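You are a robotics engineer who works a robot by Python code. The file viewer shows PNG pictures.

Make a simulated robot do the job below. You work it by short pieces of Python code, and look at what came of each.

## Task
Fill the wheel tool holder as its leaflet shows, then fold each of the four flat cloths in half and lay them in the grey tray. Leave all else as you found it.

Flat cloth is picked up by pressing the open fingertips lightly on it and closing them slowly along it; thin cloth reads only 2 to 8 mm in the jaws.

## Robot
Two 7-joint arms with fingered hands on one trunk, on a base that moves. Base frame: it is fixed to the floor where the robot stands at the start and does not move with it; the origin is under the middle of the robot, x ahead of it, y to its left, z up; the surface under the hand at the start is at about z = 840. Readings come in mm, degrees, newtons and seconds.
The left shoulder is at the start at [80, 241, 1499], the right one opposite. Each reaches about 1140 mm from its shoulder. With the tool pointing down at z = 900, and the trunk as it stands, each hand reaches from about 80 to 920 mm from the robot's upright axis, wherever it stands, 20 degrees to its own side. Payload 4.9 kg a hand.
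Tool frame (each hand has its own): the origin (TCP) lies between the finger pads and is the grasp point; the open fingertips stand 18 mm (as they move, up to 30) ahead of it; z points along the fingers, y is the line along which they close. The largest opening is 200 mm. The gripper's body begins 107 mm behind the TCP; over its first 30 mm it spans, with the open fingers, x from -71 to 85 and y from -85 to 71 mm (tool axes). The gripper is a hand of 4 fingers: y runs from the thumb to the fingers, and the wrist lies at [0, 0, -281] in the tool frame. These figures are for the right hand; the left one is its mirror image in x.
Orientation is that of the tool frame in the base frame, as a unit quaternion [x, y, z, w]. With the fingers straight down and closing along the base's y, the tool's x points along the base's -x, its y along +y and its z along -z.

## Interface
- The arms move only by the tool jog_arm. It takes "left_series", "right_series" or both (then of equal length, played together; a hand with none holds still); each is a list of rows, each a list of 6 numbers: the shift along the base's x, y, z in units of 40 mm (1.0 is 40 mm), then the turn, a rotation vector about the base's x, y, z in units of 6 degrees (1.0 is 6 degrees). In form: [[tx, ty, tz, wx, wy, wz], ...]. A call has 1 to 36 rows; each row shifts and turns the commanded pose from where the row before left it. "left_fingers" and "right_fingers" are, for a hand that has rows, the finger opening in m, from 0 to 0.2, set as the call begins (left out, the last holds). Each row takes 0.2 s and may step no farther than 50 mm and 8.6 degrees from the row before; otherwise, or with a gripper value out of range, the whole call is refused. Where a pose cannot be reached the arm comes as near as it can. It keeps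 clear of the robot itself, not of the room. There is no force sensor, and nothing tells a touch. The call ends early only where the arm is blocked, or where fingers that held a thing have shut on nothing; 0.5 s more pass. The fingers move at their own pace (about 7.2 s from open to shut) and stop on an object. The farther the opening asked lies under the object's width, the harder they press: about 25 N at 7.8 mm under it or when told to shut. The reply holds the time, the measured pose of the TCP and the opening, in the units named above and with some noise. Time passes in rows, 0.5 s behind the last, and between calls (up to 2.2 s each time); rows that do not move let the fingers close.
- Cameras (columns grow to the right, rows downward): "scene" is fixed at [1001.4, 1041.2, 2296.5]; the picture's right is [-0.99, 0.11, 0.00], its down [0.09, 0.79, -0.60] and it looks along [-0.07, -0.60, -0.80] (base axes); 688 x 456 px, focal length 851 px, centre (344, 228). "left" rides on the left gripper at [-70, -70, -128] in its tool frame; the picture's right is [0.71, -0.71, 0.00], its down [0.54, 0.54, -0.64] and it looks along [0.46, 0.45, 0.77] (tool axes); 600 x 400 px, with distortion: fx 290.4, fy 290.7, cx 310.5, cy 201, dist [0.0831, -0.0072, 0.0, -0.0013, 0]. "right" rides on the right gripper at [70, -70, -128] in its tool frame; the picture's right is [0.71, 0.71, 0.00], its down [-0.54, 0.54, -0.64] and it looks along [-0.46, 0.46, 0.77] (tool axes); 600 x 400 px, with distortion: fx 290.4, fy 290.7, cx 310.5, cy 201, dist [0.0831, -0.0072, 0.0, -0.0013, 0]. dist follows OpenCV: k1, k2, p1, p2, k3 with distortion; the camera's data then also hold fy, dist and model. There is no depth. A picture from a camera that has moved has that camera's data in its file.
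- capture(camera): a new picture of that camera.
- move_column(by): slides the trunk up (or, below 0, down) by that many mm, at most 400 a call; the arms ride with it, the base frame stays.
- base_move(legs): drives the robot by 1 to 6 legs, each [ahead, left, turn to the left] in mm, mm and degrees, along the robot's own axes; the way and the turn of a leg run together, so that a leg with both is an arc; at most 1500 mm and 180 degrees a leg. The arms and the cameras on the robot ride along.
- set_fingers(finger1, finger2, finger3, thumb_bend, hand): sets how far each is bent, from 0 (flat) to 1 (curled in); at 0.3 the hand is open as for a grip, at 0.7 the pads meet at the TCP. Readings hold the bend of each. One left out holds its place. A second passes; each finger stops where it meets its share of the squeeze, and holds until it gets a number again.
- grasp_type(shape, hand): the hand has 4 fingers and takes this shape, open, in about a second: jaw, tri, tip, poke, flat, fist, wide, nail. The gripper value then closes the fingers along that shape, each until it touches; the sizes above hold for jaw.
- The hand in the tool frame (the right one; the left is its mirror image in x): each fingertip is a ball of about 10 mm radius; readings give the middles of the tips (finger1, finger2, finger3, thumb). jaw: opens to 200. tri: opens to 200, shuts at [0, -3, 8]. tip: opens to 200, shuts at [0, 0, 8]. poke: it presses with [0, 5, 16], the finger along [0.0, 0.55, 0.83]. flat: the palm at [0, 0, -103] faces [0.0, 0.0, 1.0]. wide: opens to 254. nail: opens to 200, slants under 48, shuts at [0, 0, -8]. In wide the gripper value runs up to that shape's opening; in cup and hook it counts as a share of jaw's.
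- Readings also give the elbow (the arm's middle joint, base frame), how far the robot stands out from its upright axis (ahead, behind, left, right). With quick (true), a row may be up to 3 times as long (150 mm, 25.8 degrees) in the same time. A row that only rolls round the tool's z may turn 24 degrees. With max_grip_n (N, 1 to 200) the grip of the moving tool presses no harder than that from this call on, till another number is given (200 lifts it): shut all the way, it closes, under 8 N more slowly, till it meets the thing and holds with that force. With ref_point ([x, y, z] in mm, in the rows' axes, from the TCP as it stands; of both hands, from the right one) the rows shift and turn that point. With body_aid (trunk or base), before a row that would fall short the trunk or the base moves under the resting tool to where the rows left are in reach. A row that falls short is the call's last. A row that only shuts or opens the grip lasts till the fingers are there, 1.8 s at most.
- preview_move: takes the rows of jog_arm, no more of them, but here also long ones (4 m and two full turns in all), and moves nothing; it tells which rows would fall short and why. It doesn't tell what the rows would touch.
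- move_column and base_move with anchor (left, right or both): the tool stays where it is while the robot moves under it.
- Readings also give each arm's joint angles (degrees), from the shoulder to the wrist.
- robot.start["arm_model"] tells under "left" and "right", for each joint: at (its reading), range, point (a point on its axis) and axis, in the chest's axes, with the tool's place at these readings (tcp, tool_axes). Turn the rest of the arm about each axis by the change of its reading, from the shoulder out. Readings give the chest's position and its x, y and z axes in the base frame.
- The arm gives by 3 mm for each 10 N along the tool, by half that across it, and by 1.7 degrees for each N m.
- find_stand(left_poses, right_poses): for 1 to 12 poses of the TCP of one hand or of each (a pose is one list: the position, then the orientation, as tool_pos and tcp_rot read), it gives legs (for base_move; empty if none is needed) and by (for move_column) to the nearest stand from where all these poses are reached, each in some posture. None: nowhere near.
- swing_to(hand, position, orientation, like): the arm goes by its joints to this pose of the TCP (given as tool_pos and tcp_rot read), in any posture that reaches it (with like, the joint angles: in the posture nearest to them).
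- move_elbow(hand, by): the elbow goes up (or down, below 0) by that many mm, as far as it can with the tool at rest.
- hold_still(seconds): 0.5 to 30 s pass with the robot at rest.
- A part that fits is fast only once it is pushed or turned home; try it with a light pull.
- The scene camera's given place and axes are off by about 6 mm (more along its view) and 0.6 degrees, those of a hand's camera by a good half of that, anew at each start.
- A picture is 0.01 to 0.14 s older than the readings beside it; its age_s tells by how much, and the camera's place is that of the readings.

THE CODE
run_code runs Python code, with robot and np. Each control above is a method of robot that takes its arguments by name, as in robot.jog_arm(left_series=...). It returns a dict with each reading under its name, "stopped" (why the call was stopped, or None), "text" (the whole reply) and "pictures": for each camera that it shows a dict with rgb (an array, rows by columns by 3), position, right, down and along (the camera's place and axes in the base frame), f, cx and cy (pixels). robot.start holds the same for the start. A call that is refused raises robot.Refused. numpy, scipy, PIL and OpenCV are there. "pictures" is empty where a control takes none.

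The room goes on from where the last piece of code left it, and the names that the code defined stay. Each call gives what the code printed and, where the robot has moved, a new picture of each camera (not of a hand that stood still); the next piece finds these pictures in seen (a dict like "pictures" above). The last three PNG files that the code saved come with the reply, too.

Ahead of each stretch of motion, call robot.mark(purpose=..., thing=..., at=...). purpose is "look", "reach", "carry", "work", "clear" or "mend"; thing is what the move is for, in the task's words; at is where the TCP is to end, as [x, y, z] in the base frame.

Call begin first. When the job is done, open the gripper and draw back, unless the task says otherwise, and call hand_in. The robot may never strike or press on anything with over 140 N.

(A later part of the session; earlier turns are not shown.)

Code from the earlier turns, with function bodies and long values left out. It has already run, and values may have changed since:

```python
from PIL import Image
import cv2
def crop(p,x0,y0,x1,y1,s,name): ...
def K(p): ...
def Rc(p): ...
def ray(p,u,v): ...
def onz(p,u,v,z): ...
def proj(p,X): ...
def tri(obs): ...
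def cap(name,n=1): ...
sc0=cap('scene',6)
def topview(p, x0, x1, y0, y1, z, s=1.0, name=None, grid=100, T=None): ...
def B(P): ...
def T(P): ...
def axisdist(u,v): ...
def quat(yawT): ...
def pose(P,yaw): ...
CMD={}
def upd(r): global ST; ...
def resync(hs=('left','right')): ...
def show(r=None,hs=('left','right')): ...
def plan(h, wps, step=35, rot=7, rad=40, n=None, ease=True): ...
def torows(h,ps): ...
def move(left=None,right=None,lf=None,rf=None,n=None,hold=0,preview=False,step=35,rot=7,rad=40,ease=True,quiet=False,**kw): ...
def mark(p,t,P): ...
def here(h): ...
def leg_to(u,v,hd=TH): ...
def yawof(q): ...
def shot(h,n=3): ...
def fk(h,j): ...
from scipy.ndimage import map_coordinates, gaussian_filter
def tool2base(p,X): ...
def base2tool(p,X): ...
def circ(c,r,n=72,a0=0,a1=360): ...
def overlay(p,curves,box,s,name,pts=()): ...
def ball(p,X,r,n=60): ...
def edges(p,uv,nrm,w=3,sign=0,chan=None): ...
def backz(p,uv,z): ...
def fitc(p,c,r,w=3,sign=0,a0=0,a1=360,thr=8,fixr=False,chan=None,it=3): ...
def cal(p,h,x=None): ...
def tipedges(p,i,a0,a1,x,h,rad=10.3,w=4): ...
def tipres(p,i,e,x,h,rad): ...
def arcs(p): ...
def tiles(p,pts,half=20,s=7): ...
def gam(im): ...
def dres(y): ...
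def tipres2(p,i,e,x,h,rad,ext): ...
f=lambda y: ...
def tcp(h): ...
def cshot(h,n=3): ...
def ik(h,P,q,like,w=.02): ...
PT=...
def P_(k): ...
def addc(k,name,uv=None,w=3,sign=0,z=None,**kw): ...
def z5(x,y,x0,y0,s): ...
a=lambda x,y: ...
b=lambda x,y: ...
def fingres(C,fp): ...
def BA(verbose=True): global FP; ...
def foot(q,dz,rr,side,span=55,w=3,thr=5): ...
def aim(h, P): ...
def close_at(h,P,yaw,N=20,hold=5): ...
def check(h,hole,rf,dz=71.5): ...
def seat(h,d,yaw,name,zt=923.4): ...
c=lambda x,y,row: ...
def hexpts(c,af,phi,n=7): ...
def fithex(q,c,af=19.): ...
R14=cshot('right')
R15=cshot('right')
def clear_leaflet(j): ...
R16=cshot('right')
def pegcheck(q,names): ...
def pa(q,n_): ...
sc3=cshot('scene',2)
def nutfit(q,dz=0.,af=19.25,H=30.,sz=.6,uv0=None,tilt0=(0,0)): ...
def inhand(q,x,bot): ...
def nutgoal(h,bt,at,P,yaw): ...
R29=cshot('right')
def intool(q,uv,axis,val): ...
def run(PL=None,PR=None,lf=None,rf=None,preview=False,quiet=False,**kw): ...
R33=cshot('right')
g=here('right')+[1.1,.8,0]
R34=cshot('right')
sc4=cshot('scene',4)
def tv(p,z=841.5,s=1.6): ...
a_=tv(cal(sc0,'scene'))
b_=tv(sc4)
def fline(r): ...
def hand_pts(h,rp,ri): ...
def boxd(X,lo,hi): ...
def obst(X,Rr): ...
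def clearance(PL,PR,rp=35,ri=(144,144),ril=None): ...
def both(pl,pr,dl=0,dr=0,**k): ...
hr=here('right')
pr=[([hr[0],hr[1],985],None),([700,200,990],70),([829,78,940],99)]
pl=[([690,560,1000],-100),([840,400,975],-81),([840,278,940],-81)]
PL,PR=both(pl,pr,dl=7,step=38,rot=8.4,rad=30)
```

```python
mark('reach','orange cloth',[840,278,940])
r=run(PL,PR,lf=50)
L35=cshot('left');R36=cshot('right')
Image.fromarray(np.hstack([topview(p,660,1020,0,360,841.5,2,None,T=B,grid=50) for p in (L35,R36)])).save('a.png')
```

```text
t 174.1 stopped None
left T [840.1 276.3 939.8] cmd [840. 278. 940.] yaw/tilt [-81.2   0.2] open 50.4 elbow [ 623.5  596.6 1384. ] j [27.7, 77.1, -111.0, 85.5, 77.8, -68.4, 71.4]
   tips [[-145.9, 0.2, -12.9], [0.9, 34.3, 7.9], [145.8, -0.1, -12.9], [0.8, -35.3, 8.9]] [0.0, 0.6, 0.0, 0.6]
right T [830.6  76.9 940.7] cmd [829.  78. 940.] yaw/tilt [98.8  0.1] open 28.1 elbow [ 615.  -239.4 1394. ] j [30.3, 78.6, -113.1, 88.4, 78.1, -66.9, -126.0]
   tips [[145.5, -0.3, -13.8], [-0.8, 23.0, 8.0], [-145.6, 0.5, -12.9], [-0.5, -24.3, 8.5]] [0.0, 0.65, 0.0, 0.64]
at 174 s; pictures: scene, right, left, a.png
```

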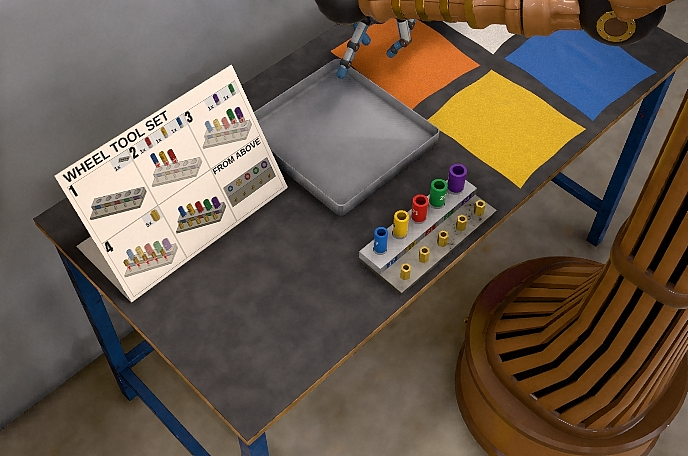

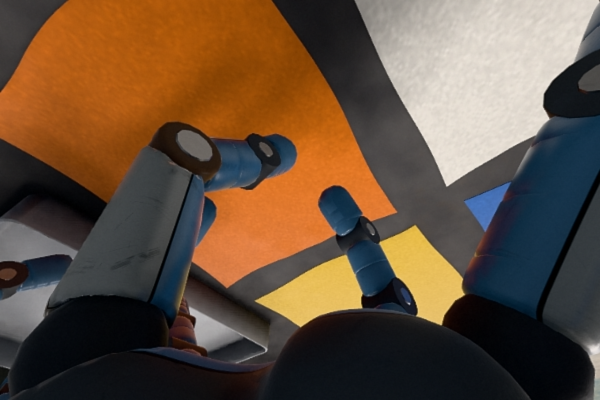

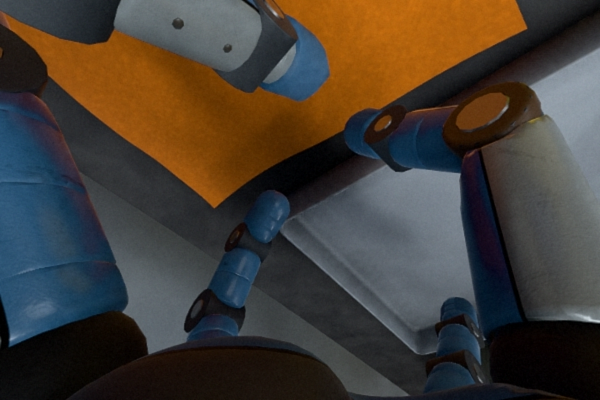

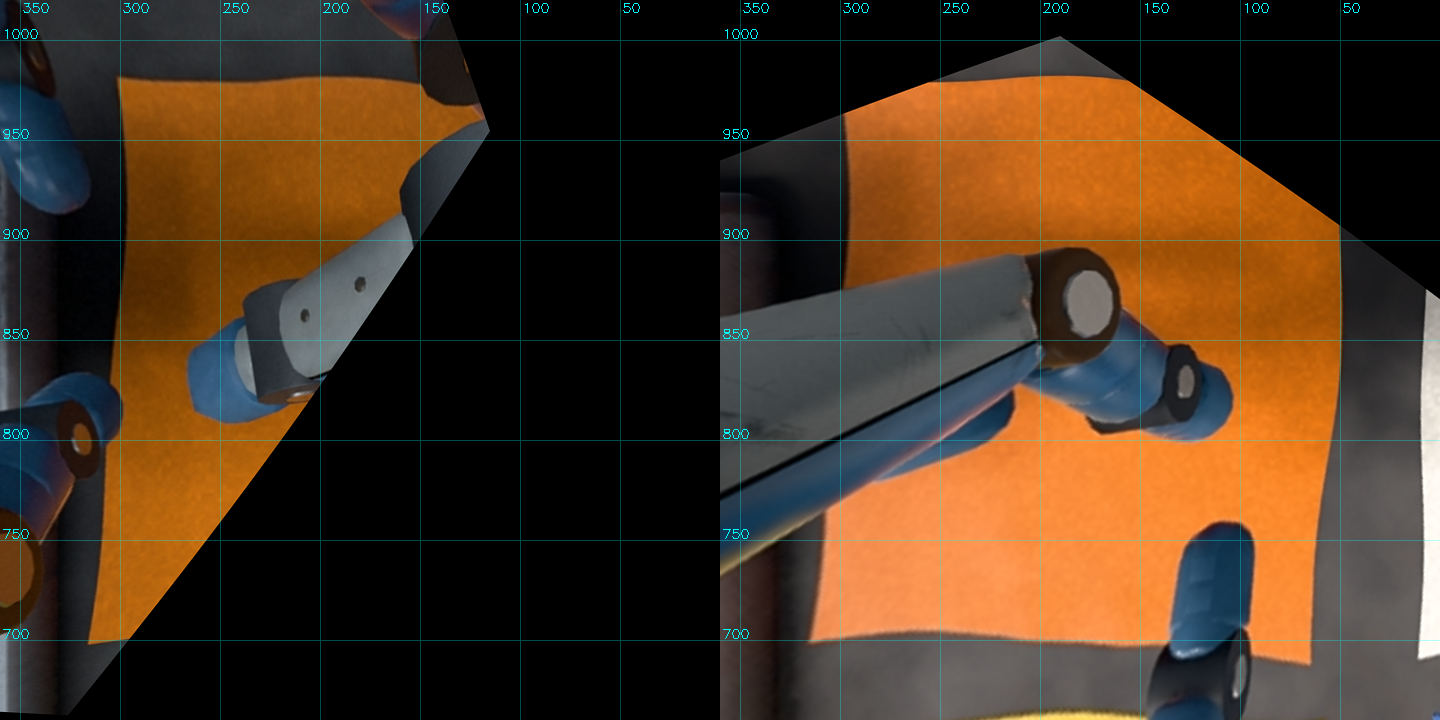

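```python
gl=aim('left',[840,278,857.5]);gr=aim('right',[829,77,857.5])
mark('reach','orange cloth',gl)
def down(gl,gr,yl=None,yr=None,zs=(78,66,50,34,21,12,6,3,1,0)):
    ql=CMD['left'][1] if yl is None else quat(yl);qr=CMD['right'][1] if yr is None else quat(yr)
    return [(B(gl+[0,0,z]),ql) for z in zs],[(B(gr+[0,0,z]),qr) for z in zs]
PL,PR=down(gl,gr);clearance(PL,PR)
r=run(PL,PR,rf=50,max_grip_n=15)
print(tcp('left'),tcp('right'))
```

```text
{'l_tray': (28, 8), 'hands': (21, 0)}
t 176.6 stopped None
left T [841.  279.4 859.7] cmd [841.  280.2 857.4] yaw/tilt [-81.2   0.1] open 51.1 elbow [ 615.6  573.6 1338. ] j [25.3, 71.2, -114.1, 77.2, 75.0, -63.1, 68.5]
   tips [[-145.9, 0.2, -12.9], [0.9, 34.3, 7.9], [145.8, -0.1, -12.9], [0.8, -35.3, 8.9]] [0.0, 0.6, 0.0, 0.6]
right T [828.9  77.4 859.5] cmd [827.3  78.2 856.8] yaw/tilt [98.8  0.1] open 50.8 elbow [ 609.3 -215.9 1345. ] j [27.8, 72.3, -116.1, 80.2, 74.9, -62.2, -128.7]
   tips [[145.5, -0.3, -13.8], [1.0, 35.0, 8.6], [-145.6, 0.5, -12.9], [-0.4, -35.6, 8.3]] [0.0, 0.6, 0.0, 0.6]
[839.8 279.1 859.9] [829.   77.3 859.3]
at 177 s; pictures: scene, right, left
```

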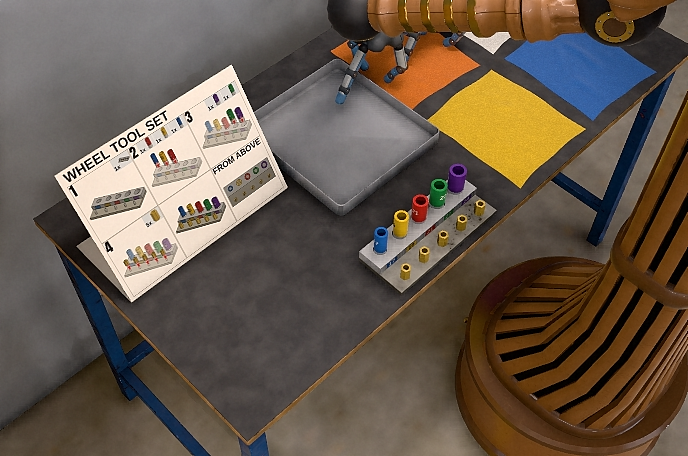

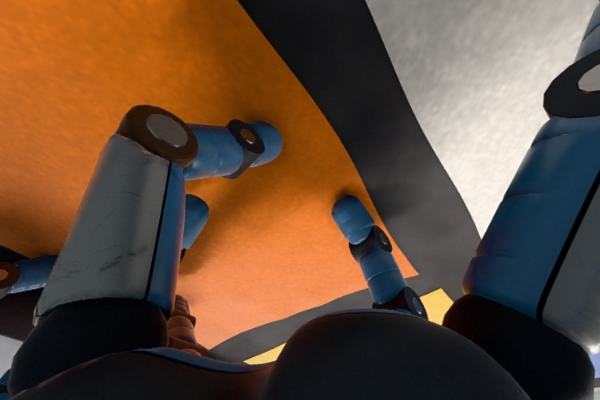

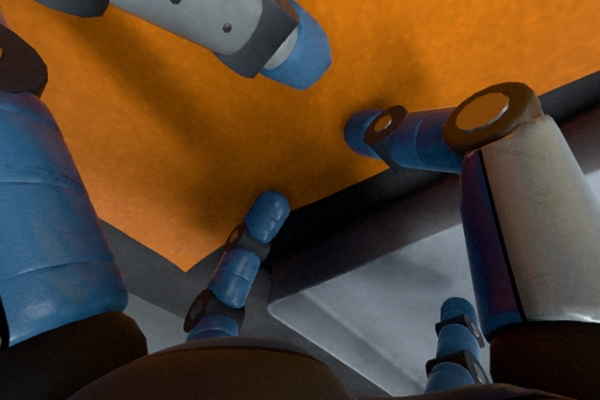

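```python
mark('work','orange cloth',here('left'))
r=run([CMD['left']]*4,[CMD['right']]*4,lf=0,rf=0,max_grip_n=15)
print(r['text'][:200])
```

```text
time_s: 179.1
left_tool_pos: [739.0, -491.6, 860.7]
left_tcp_rot: [0.917, 0.398, -0.001, 0.0]
left_opening: 6.2
left_shape: tip
left_bend: [0.0, 0.66, 0.0, 0.7]
left_fingertips: [[-145.9, 0.2, -12.9], [0.0, 18.5, 9.7], [145.8, -0.1, -12.9], [0.0, -9.9, 7.6]]
left_joint angles: [25.4, 71.4, -114.0, 77.3, 75.0, -63.3, 68.5]
left_elbow: [832.0, -132.0, 1339.0]
right_tool_pos: [572.5, -607.5, 860.4]
right_tcp_rot: [-0.397, 0.918, 0.0, 0.0]
right_opening: 9.2
right_shape: tip
right_bend: [0.0, 0.66, 0.0, 0.7]
right_fingertips: [[144.8, 0.5, -12.7], [-0.2, 19.9, 7.6], [-145.6, 0.5, -12.9], [0.2, -9.1, 8.7]]
right_joint angles: [27.8, 72.4, -115.9, 80.3, 74.9, -62.3, -128.6]
right_elbow: [205.0, -614.0, 1345.0]
left joints allow a turn about the tool's z of: [240.0, -110.0]
right joints allow a turn about the tool's z of: [330.0, -40.0]
trunk travel left (down, up): [-516.0, 324.0]
robot x, y, heading: [238.6, 8.7, -52.0]
stands out: [790.0, 300.0, 470.0, 490.0]
chest position: [241.5, -1.7, 1497.6]
chest axes: [[0.6142, -0.7891, -0.0057], [0.7891, 0.6142, 0.0001], [0.0035, -0.0046, 1.0]]
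stopped in row 1 (left hand): the held thing left the tool; the commanded pose is now the measured one
t 179.1 stopped stopped in row 1 (left hand): the held thing left the tool; the commanded pose is now the measured one
left T [842.4 279.7 860.7] cmd [842.4 279.7 860.7] yaw/tilt [-81.1   0.1] open 6.2 elbow [ 616.2  574.4 1339. ] j [25.4, 71.4, -114.0, 77.3, 75.0, -63.3, 68.5]
   tips [[-145.9, 0.2, -12.9], [0.0, 18.5, 9.7], [145.8, -0.1, -12.9], [0.0, -9.9, 7.6]] [0.0, 0.66, 0.0, 0.7]
right T [831.2  77.1 860.4] cmd [831.2  77.1 860.4] yaw/tilt [98.8  0. ] open 9.2 elbow [ 610.  -216.5 1345. ] j [27.8, 72.4, -115.9, 80.3, 74.9, -62.3, -128.6]
   tips [[144.8, 0.5, -12.7], [-0.2, 19.9, 7.6], [-145.6, 0.5, -12.9], [0.2, -9.1, 8.7]] [0.0, 0.66, 0.0, 0.7]
time_s: 179.1
left_tool_pos: [739.0, -491.6, 860.7]
left_tcp_rot: [0.917, 0.398, -0.001, 0.0]
left_opening: 6.2
left_shape: tip
left_bend: [0.0, 0.66, 0.0, 0.7]
left_fingertips: [[-145.9, 0.2, -12.9],
at 179 s; pictures: scene, right, left
```

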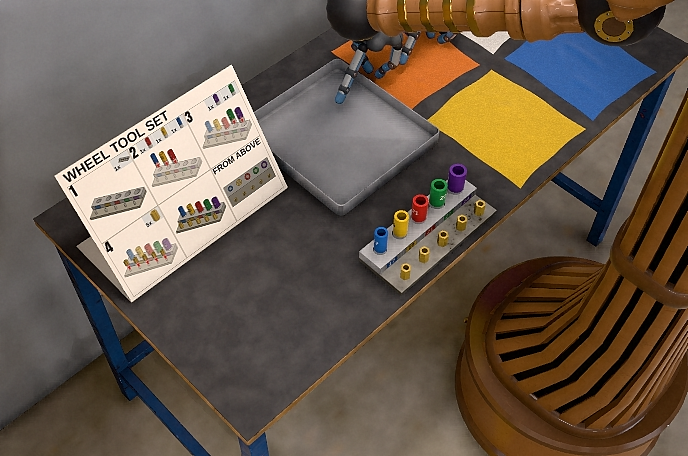

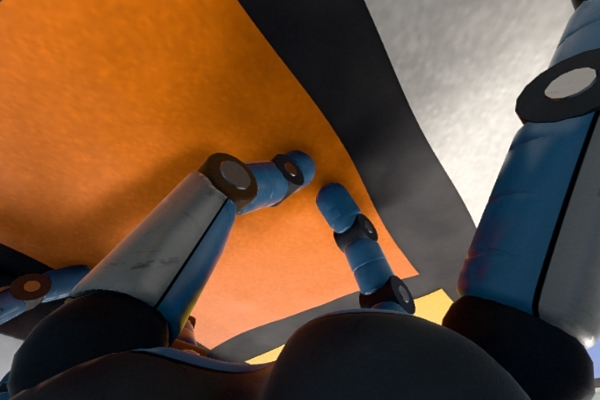

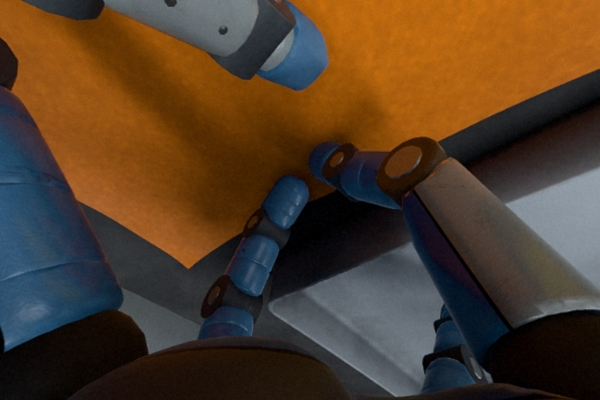

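```python
L36=cshot('left',6);R37=cshot('right',6);show()
def tvv(p): return topview(p,680,1000,30,330,841.5,2.4,None,T=B,grid=50)
Image.fromarray(np.vstack([np.hstack([tvv(L35),tvv(L36)]),np.hstack([tvv(R36),tvv(R37)])])).save('a.png')
Image.fromarray(np.hstack([overlay(L36,[],(220,100,400,260),4,None),overlay(R37,[],(230,100,410,260),4,None)])).save('b.png')
```

```text
left T [842.4 279.7 860.7] cmd [842.4 279.7 860.7] yaw/tilt [-81.1   0.1] open 6.2 elbow [ 616.2  574.4 1339. ] j [25.4, 71.4, -114.0, 77.3, 75.0, -63.3, 68.5]
   tips [[-145.9, 0.2, -12.9], [0.0, 18.5, 9.7], [145.8, -0.1, -12.9], [0.0, -9.9, 7.6]] [0.0, 0.66, 0.0, 0.7]
right T [831.2  77.1 860.4] cmd [831.2  77.1 860.4] yaw/tilt [98.8  0. ] open 9.2 elbow [ 610.  -216.5 1345. ] j [27.8, 72.4, -115.9, 80.3, 74.9, -62.3, -128.6]
   tips [[144.8, 0.5, -12.7], [-0.2, 19.9, 7.6], [-145.6, 0.5, -12.9], [0.2, -9.1, 8.7]] [0.0, 0.66, 0.0, 0.7]
at 179 s; pictures: a.png, b.png
```

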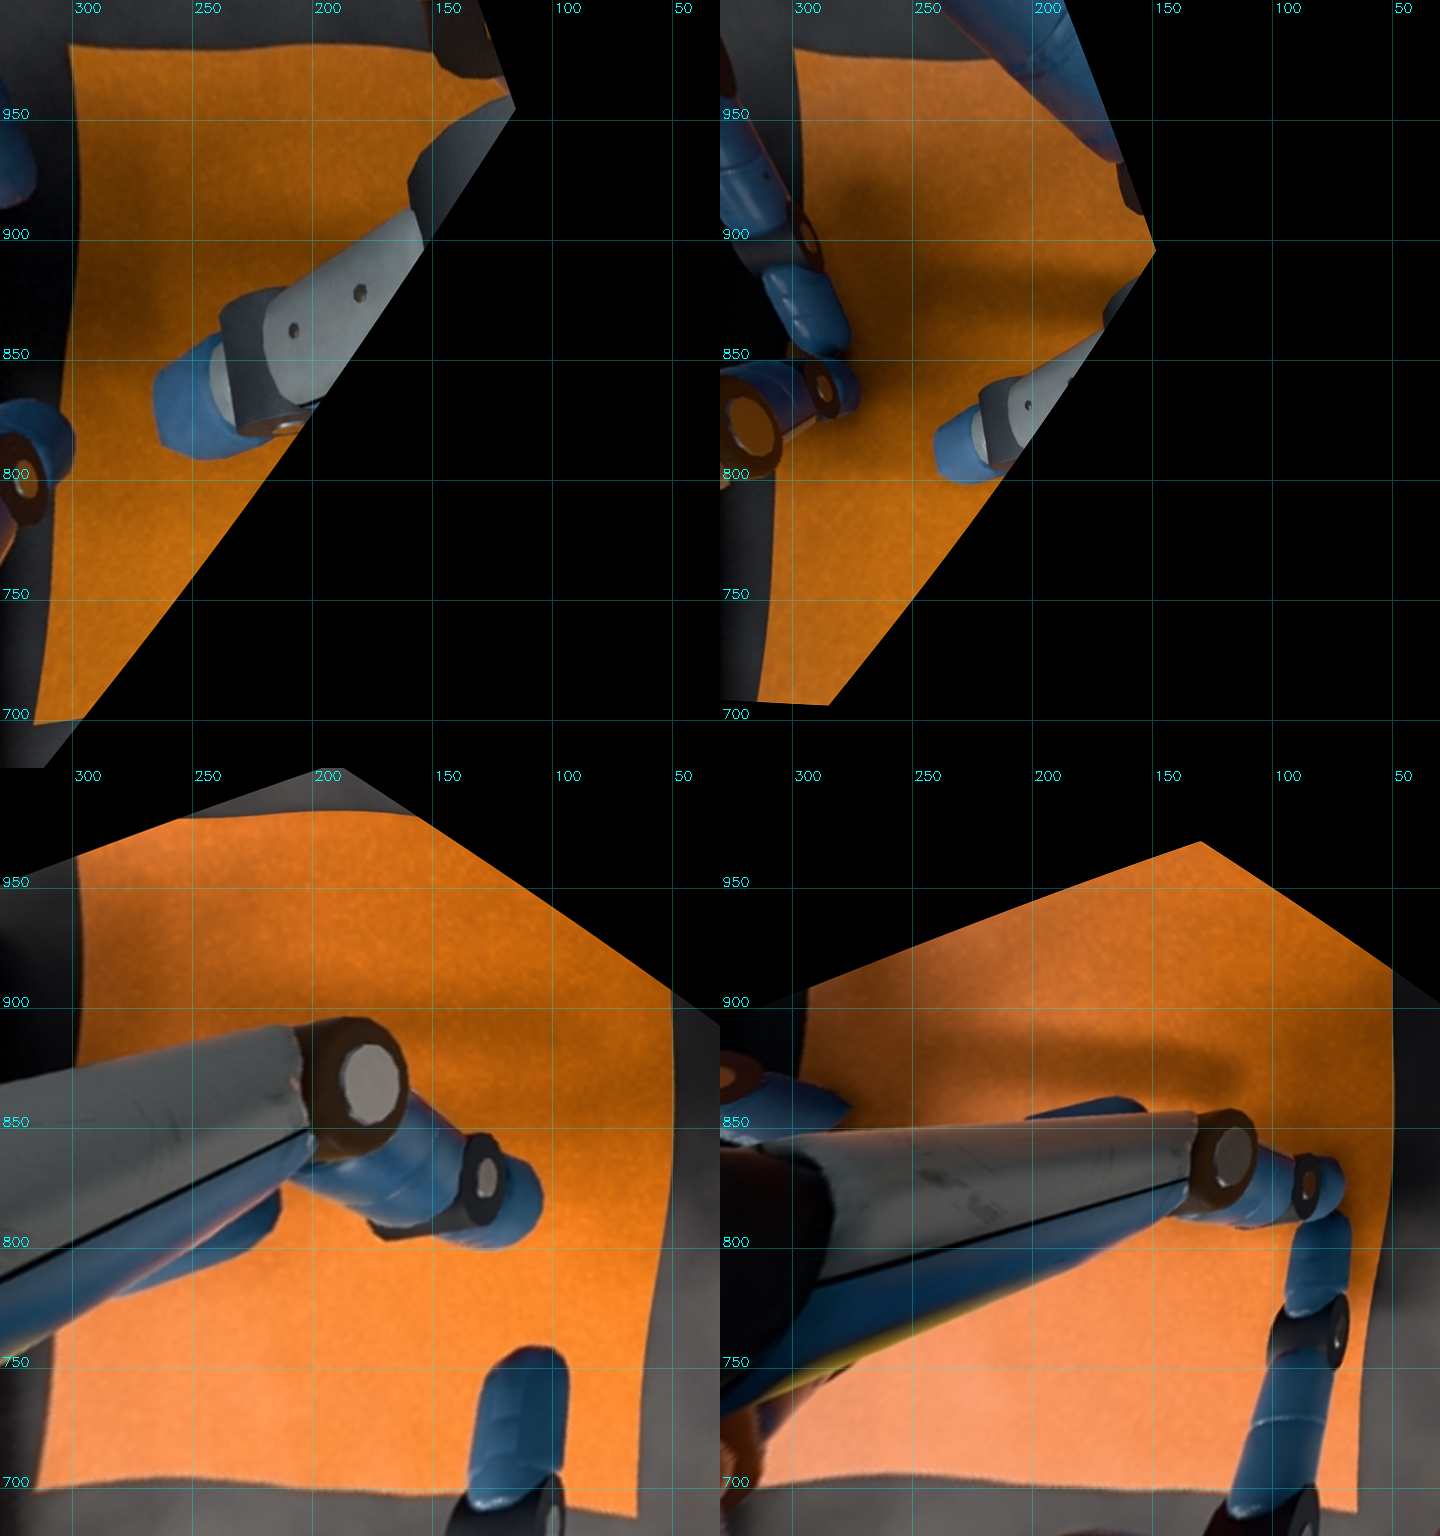

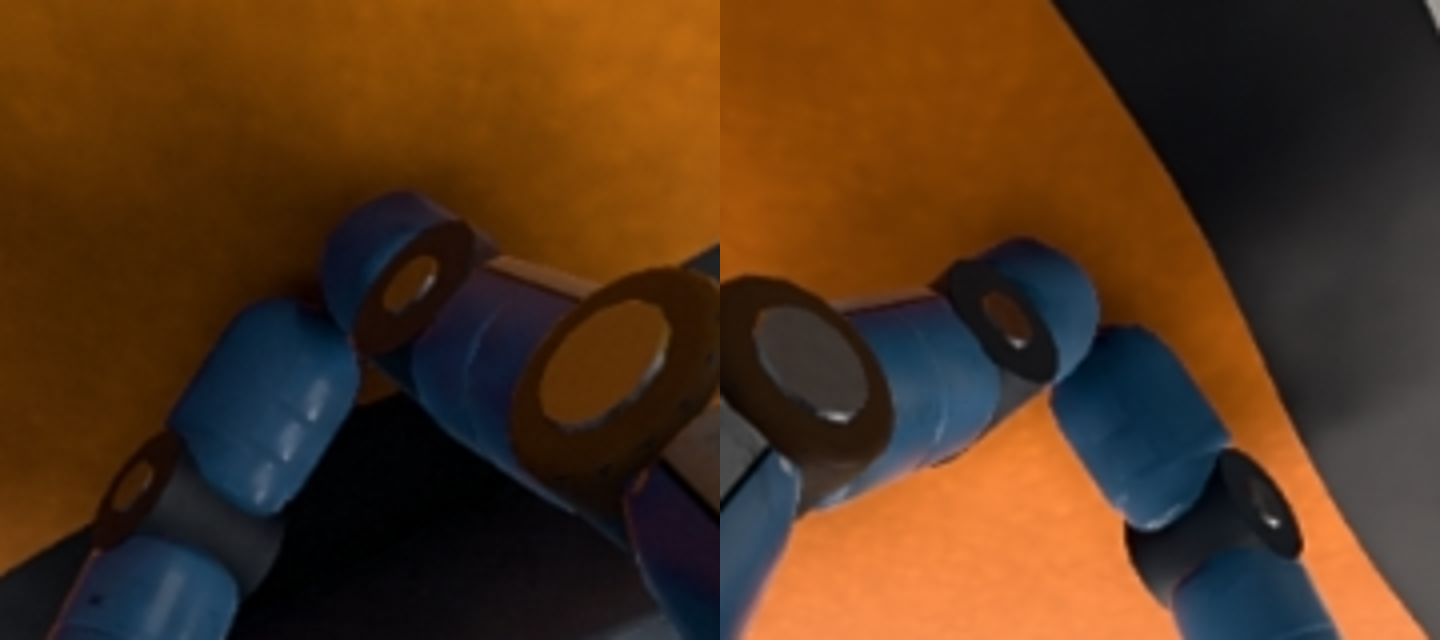

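```python
mark('work','orange cloth',here('left')+[0,0,12])
def zs(h,lst,d=(0,0)): 
    p,q=CMD[h];return [(p+[0,0,z],q) for z in lst]
r=run(zs('left',[-1,-1,-1,-1,2,6,12]),zs('right',[-1,-1,-1,-1,2,6,12]),lf=0,rf=0,max_grip_n=25)
```

```text
t 181.4 stopped None
left T [840.8 279.1 871.4] cmd [842.4 279.7 872.7] yaw/tilt [-81.2   0.1] open 3.2 elbow [ 616.5  578.  1344. ] j [25.8, 71.9, -113.4, 78.6, 75.2, -64.2, 68.8]
   tips [[-111.3, 0.0, 6.6], [0.2, 8.6, 4.8], [109.2, -0.3, 9.3], [0.9, -5.3, 6.3]] [0.29, 0.71, 0.3, 0.7]
right T [829.   76.6 871.6] cmd [831.2  77.1 872.4] yaw/tilt [98.8  0. ] open 0.0 elbow [ 610.6 -220.7 1351. ] j [28.4, 73.2, -115.5, 81.9, 74.9, -63.2, -128.0]
   tips [[131.1, -0.5, -1.1], [0.4, 10.0, 12.3], [-130.3, -0.7, -2.2], [-0.3, -2.2, 9.2]] [0.15, 0.68, 0.15, 0.7]
at 181 s; pictures: scene, right, left
```

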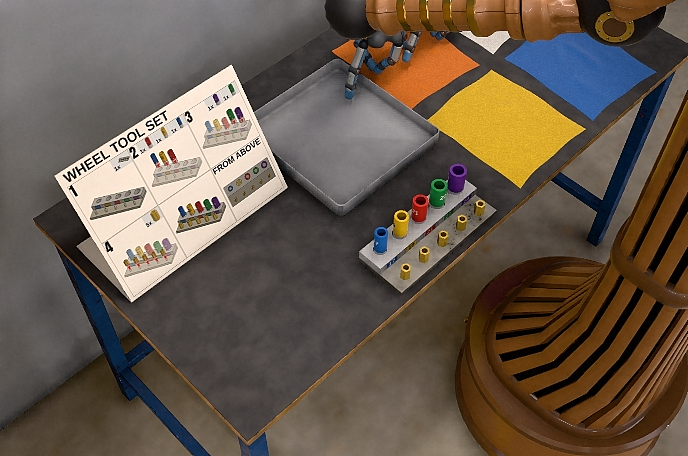

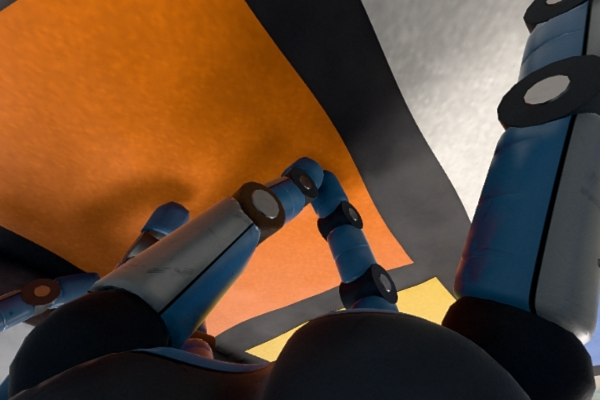

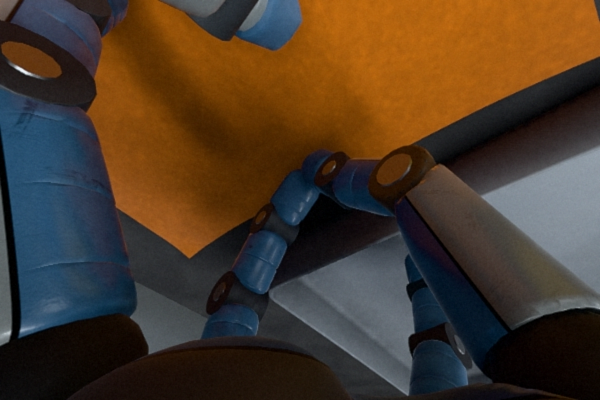

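```python
R38=cshot('right',6);L37=cshot('left',6)
def corner(q,P,w=6):
    uv=proj(q,B(P))[0];g=(q['rgb'].astype(np.float32)@np.array([1,0,-1],np.float32))
    c=cv2.cornerSubPix(g,np.array([[uv]],np.float32),(w,w),(-1,-1),(3,50,.001))[0,0];return (q,float(c[0]),float(c[1]))
for P,qs in (([981,301,842],(L35,L36,L37,cal(R14,'right'))),([688,65,842],(R36,R37,R38,R29)),([968,50,842],(R15,R16,cal(R14,'right')))):
    X,res=tri([corner(q,P) for q in qs]);print(T(X),res)
import matplotlib;matplotlib.use('Agg');import matplotlib.pyplot as plt
def edgeprof(q,axis,rng,around,w=25,z=842):
    s=np.arange(*rng,1.);t=np.arange(-w,w,.2)
    Sg,Tg=np.meshgrid(s,t+around,indexing='ij');P=np.stack([Sg,Tg,Sg*0+z] if axis==0 else [Tg,Sg,Sg*0+z],-1)
    uv=proj(q,B(P.reshape(-1,3)));g=map_coordinates(q['rgb'].astype(float)@[1,0,-1],uv[:,::-1].T,order=1).reshape(Sg.shape)
    d=np.abs(np.gradient(gaussian_filter(g,(1,3)),axis=1));d=np.maximum(d-d.max(1,keepdims=True)*.5,0);return s,(d*Tg).sum(1)/d.sum(1)
f,ax=plt.subplots(4,1,figsize=(13,11))
for a_,(s,e) in zip((ax[:2],ax[2:]),(edgeprof(R36,0,(700,900),55,16),edgeprof(cal(R14,'right'),1,(55,296),975,14))):
    a_[0].plot(s,e);a_[1].plot(s,np.gradient(gaussian_filter(e,2)));a_[1].grid()
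plt.savefig('a.png')
```

```text
[985.  302.6 837.6] [array([-0.6, -0.4]), array([0.7, 0.2]), array([0.6, 0.4]), array([-0.3,  0.1])]
[687.8  65.3 840.4] [array([-0.4, -0.4]), array([0.1, 0.4]), array([0.3, 0.1]), array([-0.1, -0.1])]
[966.2  50.8 847.3] [array([ 0.2, -0.5]), array([0.2, 0.4]), array([-0.2, -0. ])]
Traceback (most recent call last):
  File "code80", line 8, in <module>
    import matplotlib;matplotlib.use('Agg');import matplotlib.pyplot as plt
    ^^^^^^^^^^^^^^^^^
ModuleNotFoundError: No module named 'matplotlib'
at 182 s; pictures: none, as the robot has not moved
```

```python
def edgeprof(q,axis,rng,around,w=25,z=842):
    s=np.arange(*rng,1.);t=np.arange(-w,w,.2)
    Sg,Tg=np.meshgrid(s,t+around,indexing='ij');P=np.stack([Sg,Tg,Sg*0+z] if axis==0 else [Tg,Sg,Sg*0+z],-1)
    uv=proj(q,B(P.reshape(-1,3)));g=map_coordinates(q['rgb'].astype(float)@[1,0,-1],uv[:,::-1].T,order=1).reshape(Sg.shape)
    d=np.abs(np.gradient(gaussian_filter(g,(1,3)),axis=1));d=np.maximum(d-d.max(1,keepdims=True)*.5,0);return s,(d*Tg).sum(1)/(d.sum(1)+1e-9)
def plot(curves,W=1300,H=260):
    im=np.full((H,W,3),255,np.uint8);X=np.concatenate([c[0] for c in curves]);Y=np.concatenate([c[1] for c in curves]);x0,x1=X.min(),X.max();y0,y1=np.percentile(Y,[0.5,99.5])
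    for x in np.arange(np.ceil(x0/10)*10,x1,10):
        u=int((x-x0)/(x1-x0)*(W-1));cv2.line(im,(u,0),(u,H),(220,220,220));cv2.putText(im,str(int(x)),(u,H-4),0,.35,(0,0,0))
    cv2.putText(im,'%.2f..%.2f'%(y0,y1),(5,14),0,.5,(0,0,0))
    for (x,y),col in zip(curves,[(255,0,0),(0,140,0),(0,0,255),(0,0,0)]):
        cv2.polylines(im,[np.c_[(x-x0)/(x1-x0)*(W-1),H-15-(y-y0)/(y1-y0)*(H-30)].astype(np.int32)],False,col,1,cv2.LINE_AA)
    return im
A=[edgeprof(q,0,(700,890),55,16,841) for q in (R36,R37,R38)];Bq=[edgeprof(q,1,(215,296),977,14,841) for q in (cal(R14,'right'),L35,L36,L37)]
C_=[edgeprof(cal(R14,'right'),1,(55,296),975,14,841)]
dd=lambda L:[(s,np.gradient(gaussian_filter(e,1.5))) for s,e in L]
Image.fromarray(np.vstack([plot(A),plot(dd(A)),plot(Bq),plot(dd(C_))])).save('a.png')
```

```text
at 182 s; pictures: a.png
```

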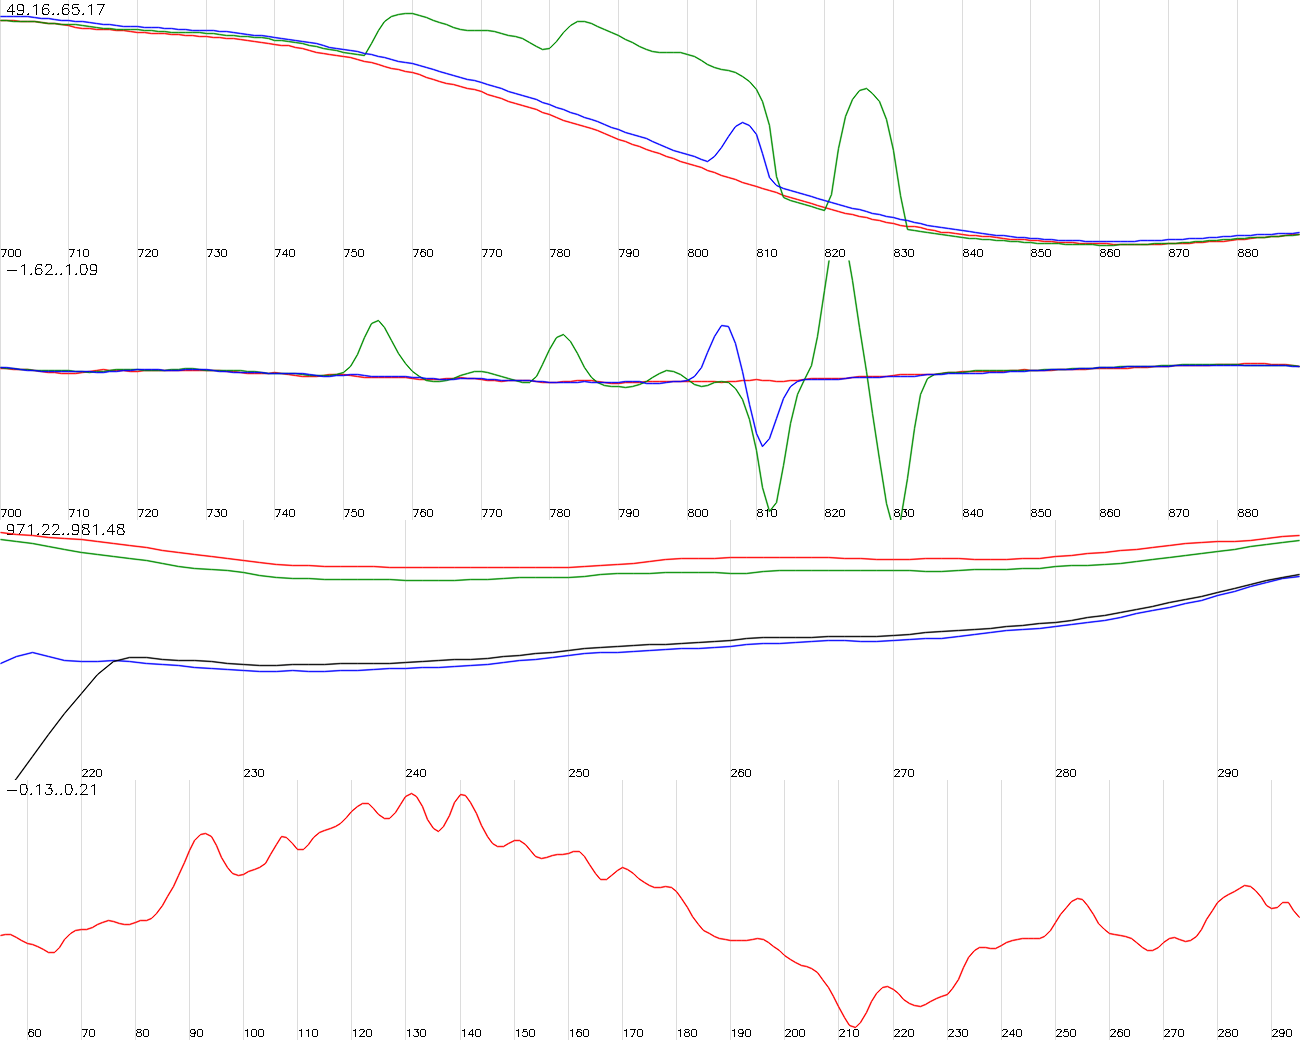

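```python
mark('mend','orange cloth',[840,276,857])
gl=aim('left',[840,275,857]);gr=aim('right',[829,80,857])
PL,PR=down(gl,gr,zs=(15,)*3+(14,12,9,6,3,1,0))
r=run([CMD['left']]*2,[CMD['right']]*2,lf=110,rf=110,max_grip_n=25,quiet=True)
r=run(PL[2:],PR[2:])
L38=cshot('left',4);R39=cshot('right',4);print(T(L38['tp']),T(R39['tp']))
```

```text
t 185.7 stopped None
left T [841.7 275.5 859.6] cmd [842.9 276.  858.6] yaw/tilt [-81.2   0.2] open 109.7 elbow [ 615.2  571.4 1335. ] j [25.0, 70.7, -113.4, 77.0, 74.3, -63.6, 68.6]
   tips [[-145.6, 0.2, -13.2], [-0.4, 64.3, 8.5], [145.1, -0.3, -11.5], [0.0, -64.8, 7.6]] [0.0, 0.48, 0.0, 0.48]
right T [829.2  79.9 859.3] cmd [830.9  80.4 858.1] yaw/tilt [98.7  0.3] open 110.4 elbow [ 609.6 -213.6 1342. ] j [27.6, 71.9, -115.5, 79.8, 74.8, -62.8, -128.8]
   tips [[146.8, -0.1, -13.0], [0.2, 65.0, 7.8], [-146.4, 0.2, -13.1], [-0.9, -64.6, 8.1]] [0.0, 0.48, 0.0, 0.48]
[840.4 275.  859.7] [829.3  80.  859.2]
at 186 s; pictures: scene, right, left
```

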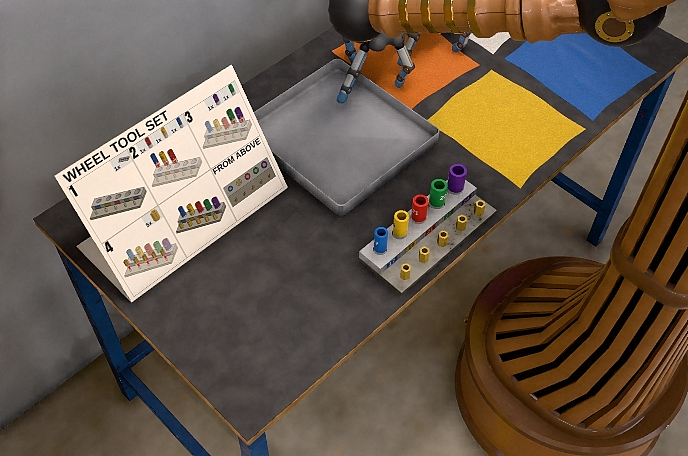

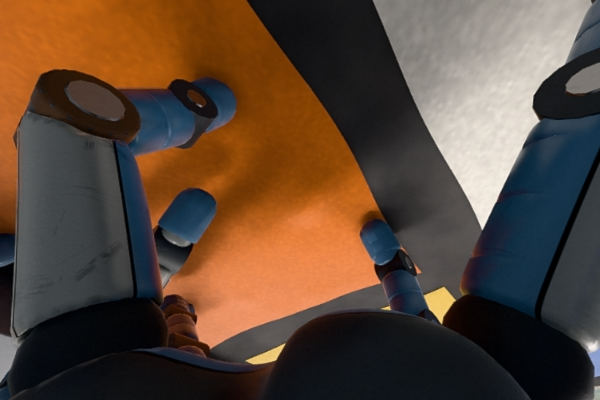

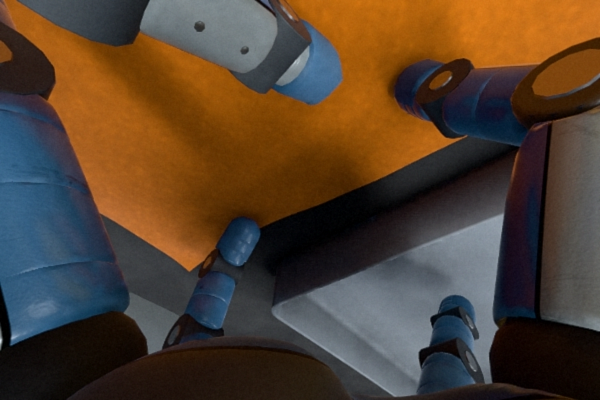

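```python
mark('work','orange cloth',here('left'))
r=run([CMD['left']]*2,[CMD['right']]*2,lf=75,rf=75)
L39=cshot('left',4);R40=cshot('right',4);print(T(L39['tp']),T(R40['tp']))
Image.fromarray(np.vstack([np.hstack([tvv(L38),tvv(L39)]),np.hstack([tvv(R39),tvv(R40)])])).save('a.png')
```

```text
time_s: 187.5
left_tool_pos: [735.2, -493.2, 858.8]
left_tcp_rot: [0.918, 0.397, -0.001, 0.0]
left_opening: 78.9
left_shape: tip
left_bend: [0.0, 0.56, 0.0, 0.54]
left_fingertips: [[-145.6, 0.2, -13.2], [-0.3, 45.0, 7.7], [144.7, 0.2, -13.0], [0.1, -48.5, 7.0]]
left_joint angles: [25.1, 70.7, -113.3, 76.9, 74.5, -63.8, 68.3]
left_elbow: [829.0, -133.0, 1334.0]
right_tool_pos: [573.8, -603.9, 857.7]
right_tcp_rot: [-0.397, 0.918, 0.001, 0.0]
right_opening: 38.4
right_shape: tip
right_bend: [0.22, 0.65, 0.22, 0.63]
right_fingertips: [[120.8, -0.2, 4.3], [-0.4, 24.6, 5.0], [-121.9, 0.4, 4.4], [0.0, -22.0, 6.2]]
right_joint angles: [27.6, 71.8, -115.6, 80.1, 74.4, -62.6, -128.4]
right_elbow: [207.0, -612.0, 1341.0]
left joints allow a turn about the tool's z of: [240.0, -110.0]
right joints allow a turn about the tool's z of: [330.0, -40.0]
trunk travel left (down, up): [-516.0, 324.0]
robot x, y, heading: [238.5, 8.8, -52.0]
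stands out: [790.0, 300.0, 470.0, 490.0]
chest position: [240.9, -1.1, 1497.6]
chest axes: [[0.6142, -0.7891, -0.0052], [0.7892, 0.6142, 0.0001], [0.0031, -0.0042, 1.0]]
stopped in row 1 (left hand): the held thing left the tool; the commanded pose is now the measured one
t 187.5 stopped stopped in row 1 (left hand): the held thing left the tool; the commanded pose is now the measured one
left T [841.3 275.7 858.8] cmd [841.3 275.7 858.8] yaw/tilt [-81.2   0.1] open 78.9 elbow [ 615.2  571.4 1334. ] j [25.1, 70.7, -113.3, 76.9, 74.5, -63.8, 68.3]
   tips [[-145.6, 0.2, -13.2], [-0.3, 45.0, 7.7], [144.7, 0.2, -13.0], [0.1, -48.5, 7.0]] [0.0, 0.56, 0.0, 0.54]
right T [829.1  80.4 857.7] cmd [829.1  80.4 857.7] yaw/tilt [98.8  0.1] open 38.4 elbow [ 609.7 -213.7 1341. ] j [27.6, 71.8, -115.6, 80.1, 74.4, -62.6, -128.4]
   tips [[120.8, -0.2, 4.3], [-0.4, 24.6, 5.0], [-121.9, 0.4, 4.4], [0.0, -22.0, 6.2]] [0.22, 0.65, 0.22, 0.63]
[839.7 275.3 859.3] [829.1  80.2 857.9]
at 188 s; pictures: scene, right, left, a.png
```

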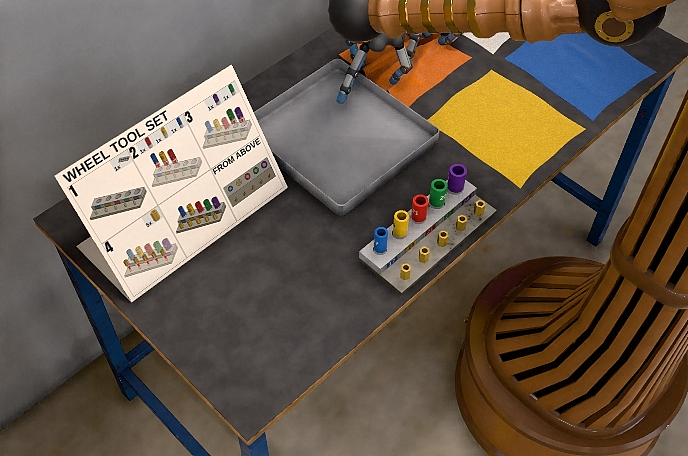

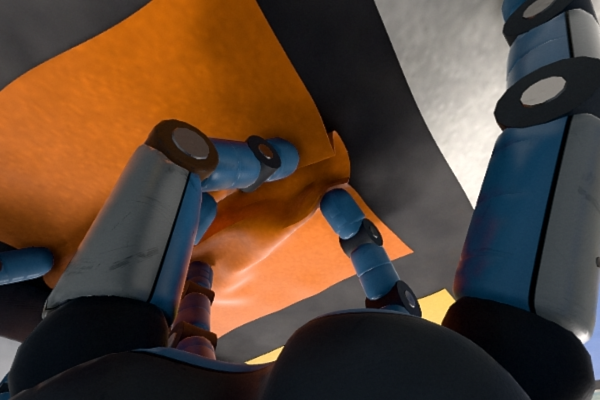

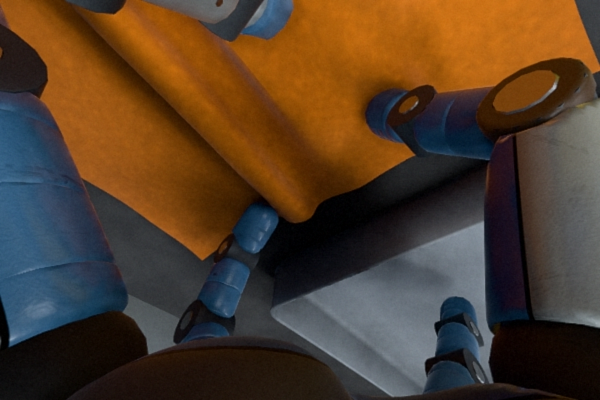

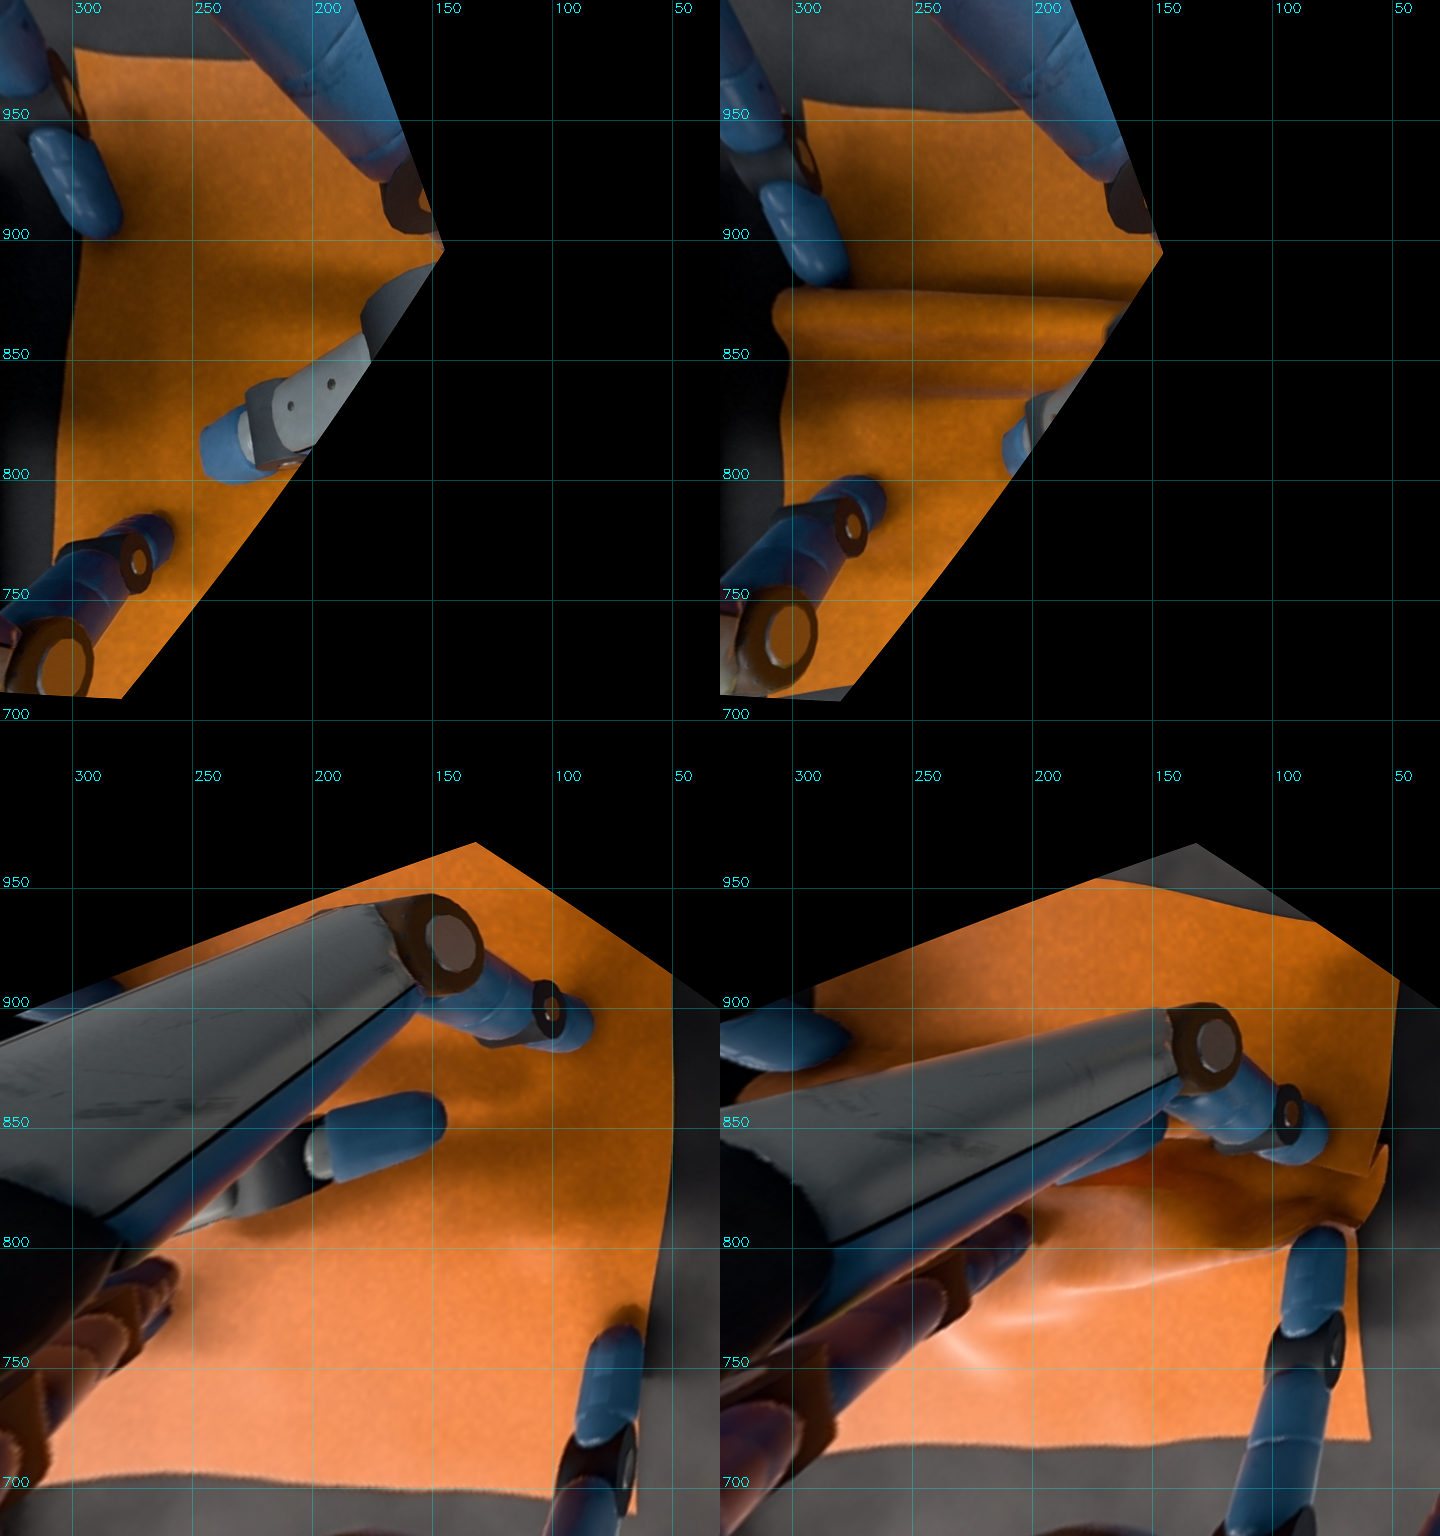

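```python
mark('work','orange cloth',here('left'))
r=run(zs('left',[-1,-1.5]+[-1.5]*10),zs('right',[-.5,-1]+[-1]*10),lf=0,rf=0,max_grip_n=20)
L40=cshot('left',4);R41=cshot('right',4)
Image.fromarray(np.hstack([overlay(L40,[],(200,80,420,280),3.3,None),overlay(R41,[],(200,80,420,280),3.3,None)])).save('a.png')
```

```text
t 190.2 stopped None
left T [841.1 275.7 858.9] cmd [841.3 275.7 857.3] yaw/tilt [-81.2   0.1] open 77.5 elbow [ 615.2  571.4 1334. ] j [25.1, 70.6, -113.3, 76.8, 74.5, -63.8, 68.2]
   tips [[-145.6, 0.2, -13.2], [0.1, 47.0, 6.7], [144.7, 0.2, -13.0], [-0.2, -47.6, 7.8]] [0.0, 0.55, 0.0, 0.55]
right T [829.4  80.7 859.2] cmd [829.1  80.4 856.7] yaw/tilt [98.8  0.1] open 11.3 elbow [ 609.7 -213.7 1342. ] j [27.6, 71.9, -115.5, 80.0, 74.5, -62.6, -128.6]
   tips [[116.6, 0.0, 6.7], [-0.6, 6.6, 2.1], [-116.1, -0.1, 5.9], [0.3, -7.4, 4.7]] [0.26, 0.73, 0.26, 0.68]
at 190 s; pictures: scene, right, a.png
```

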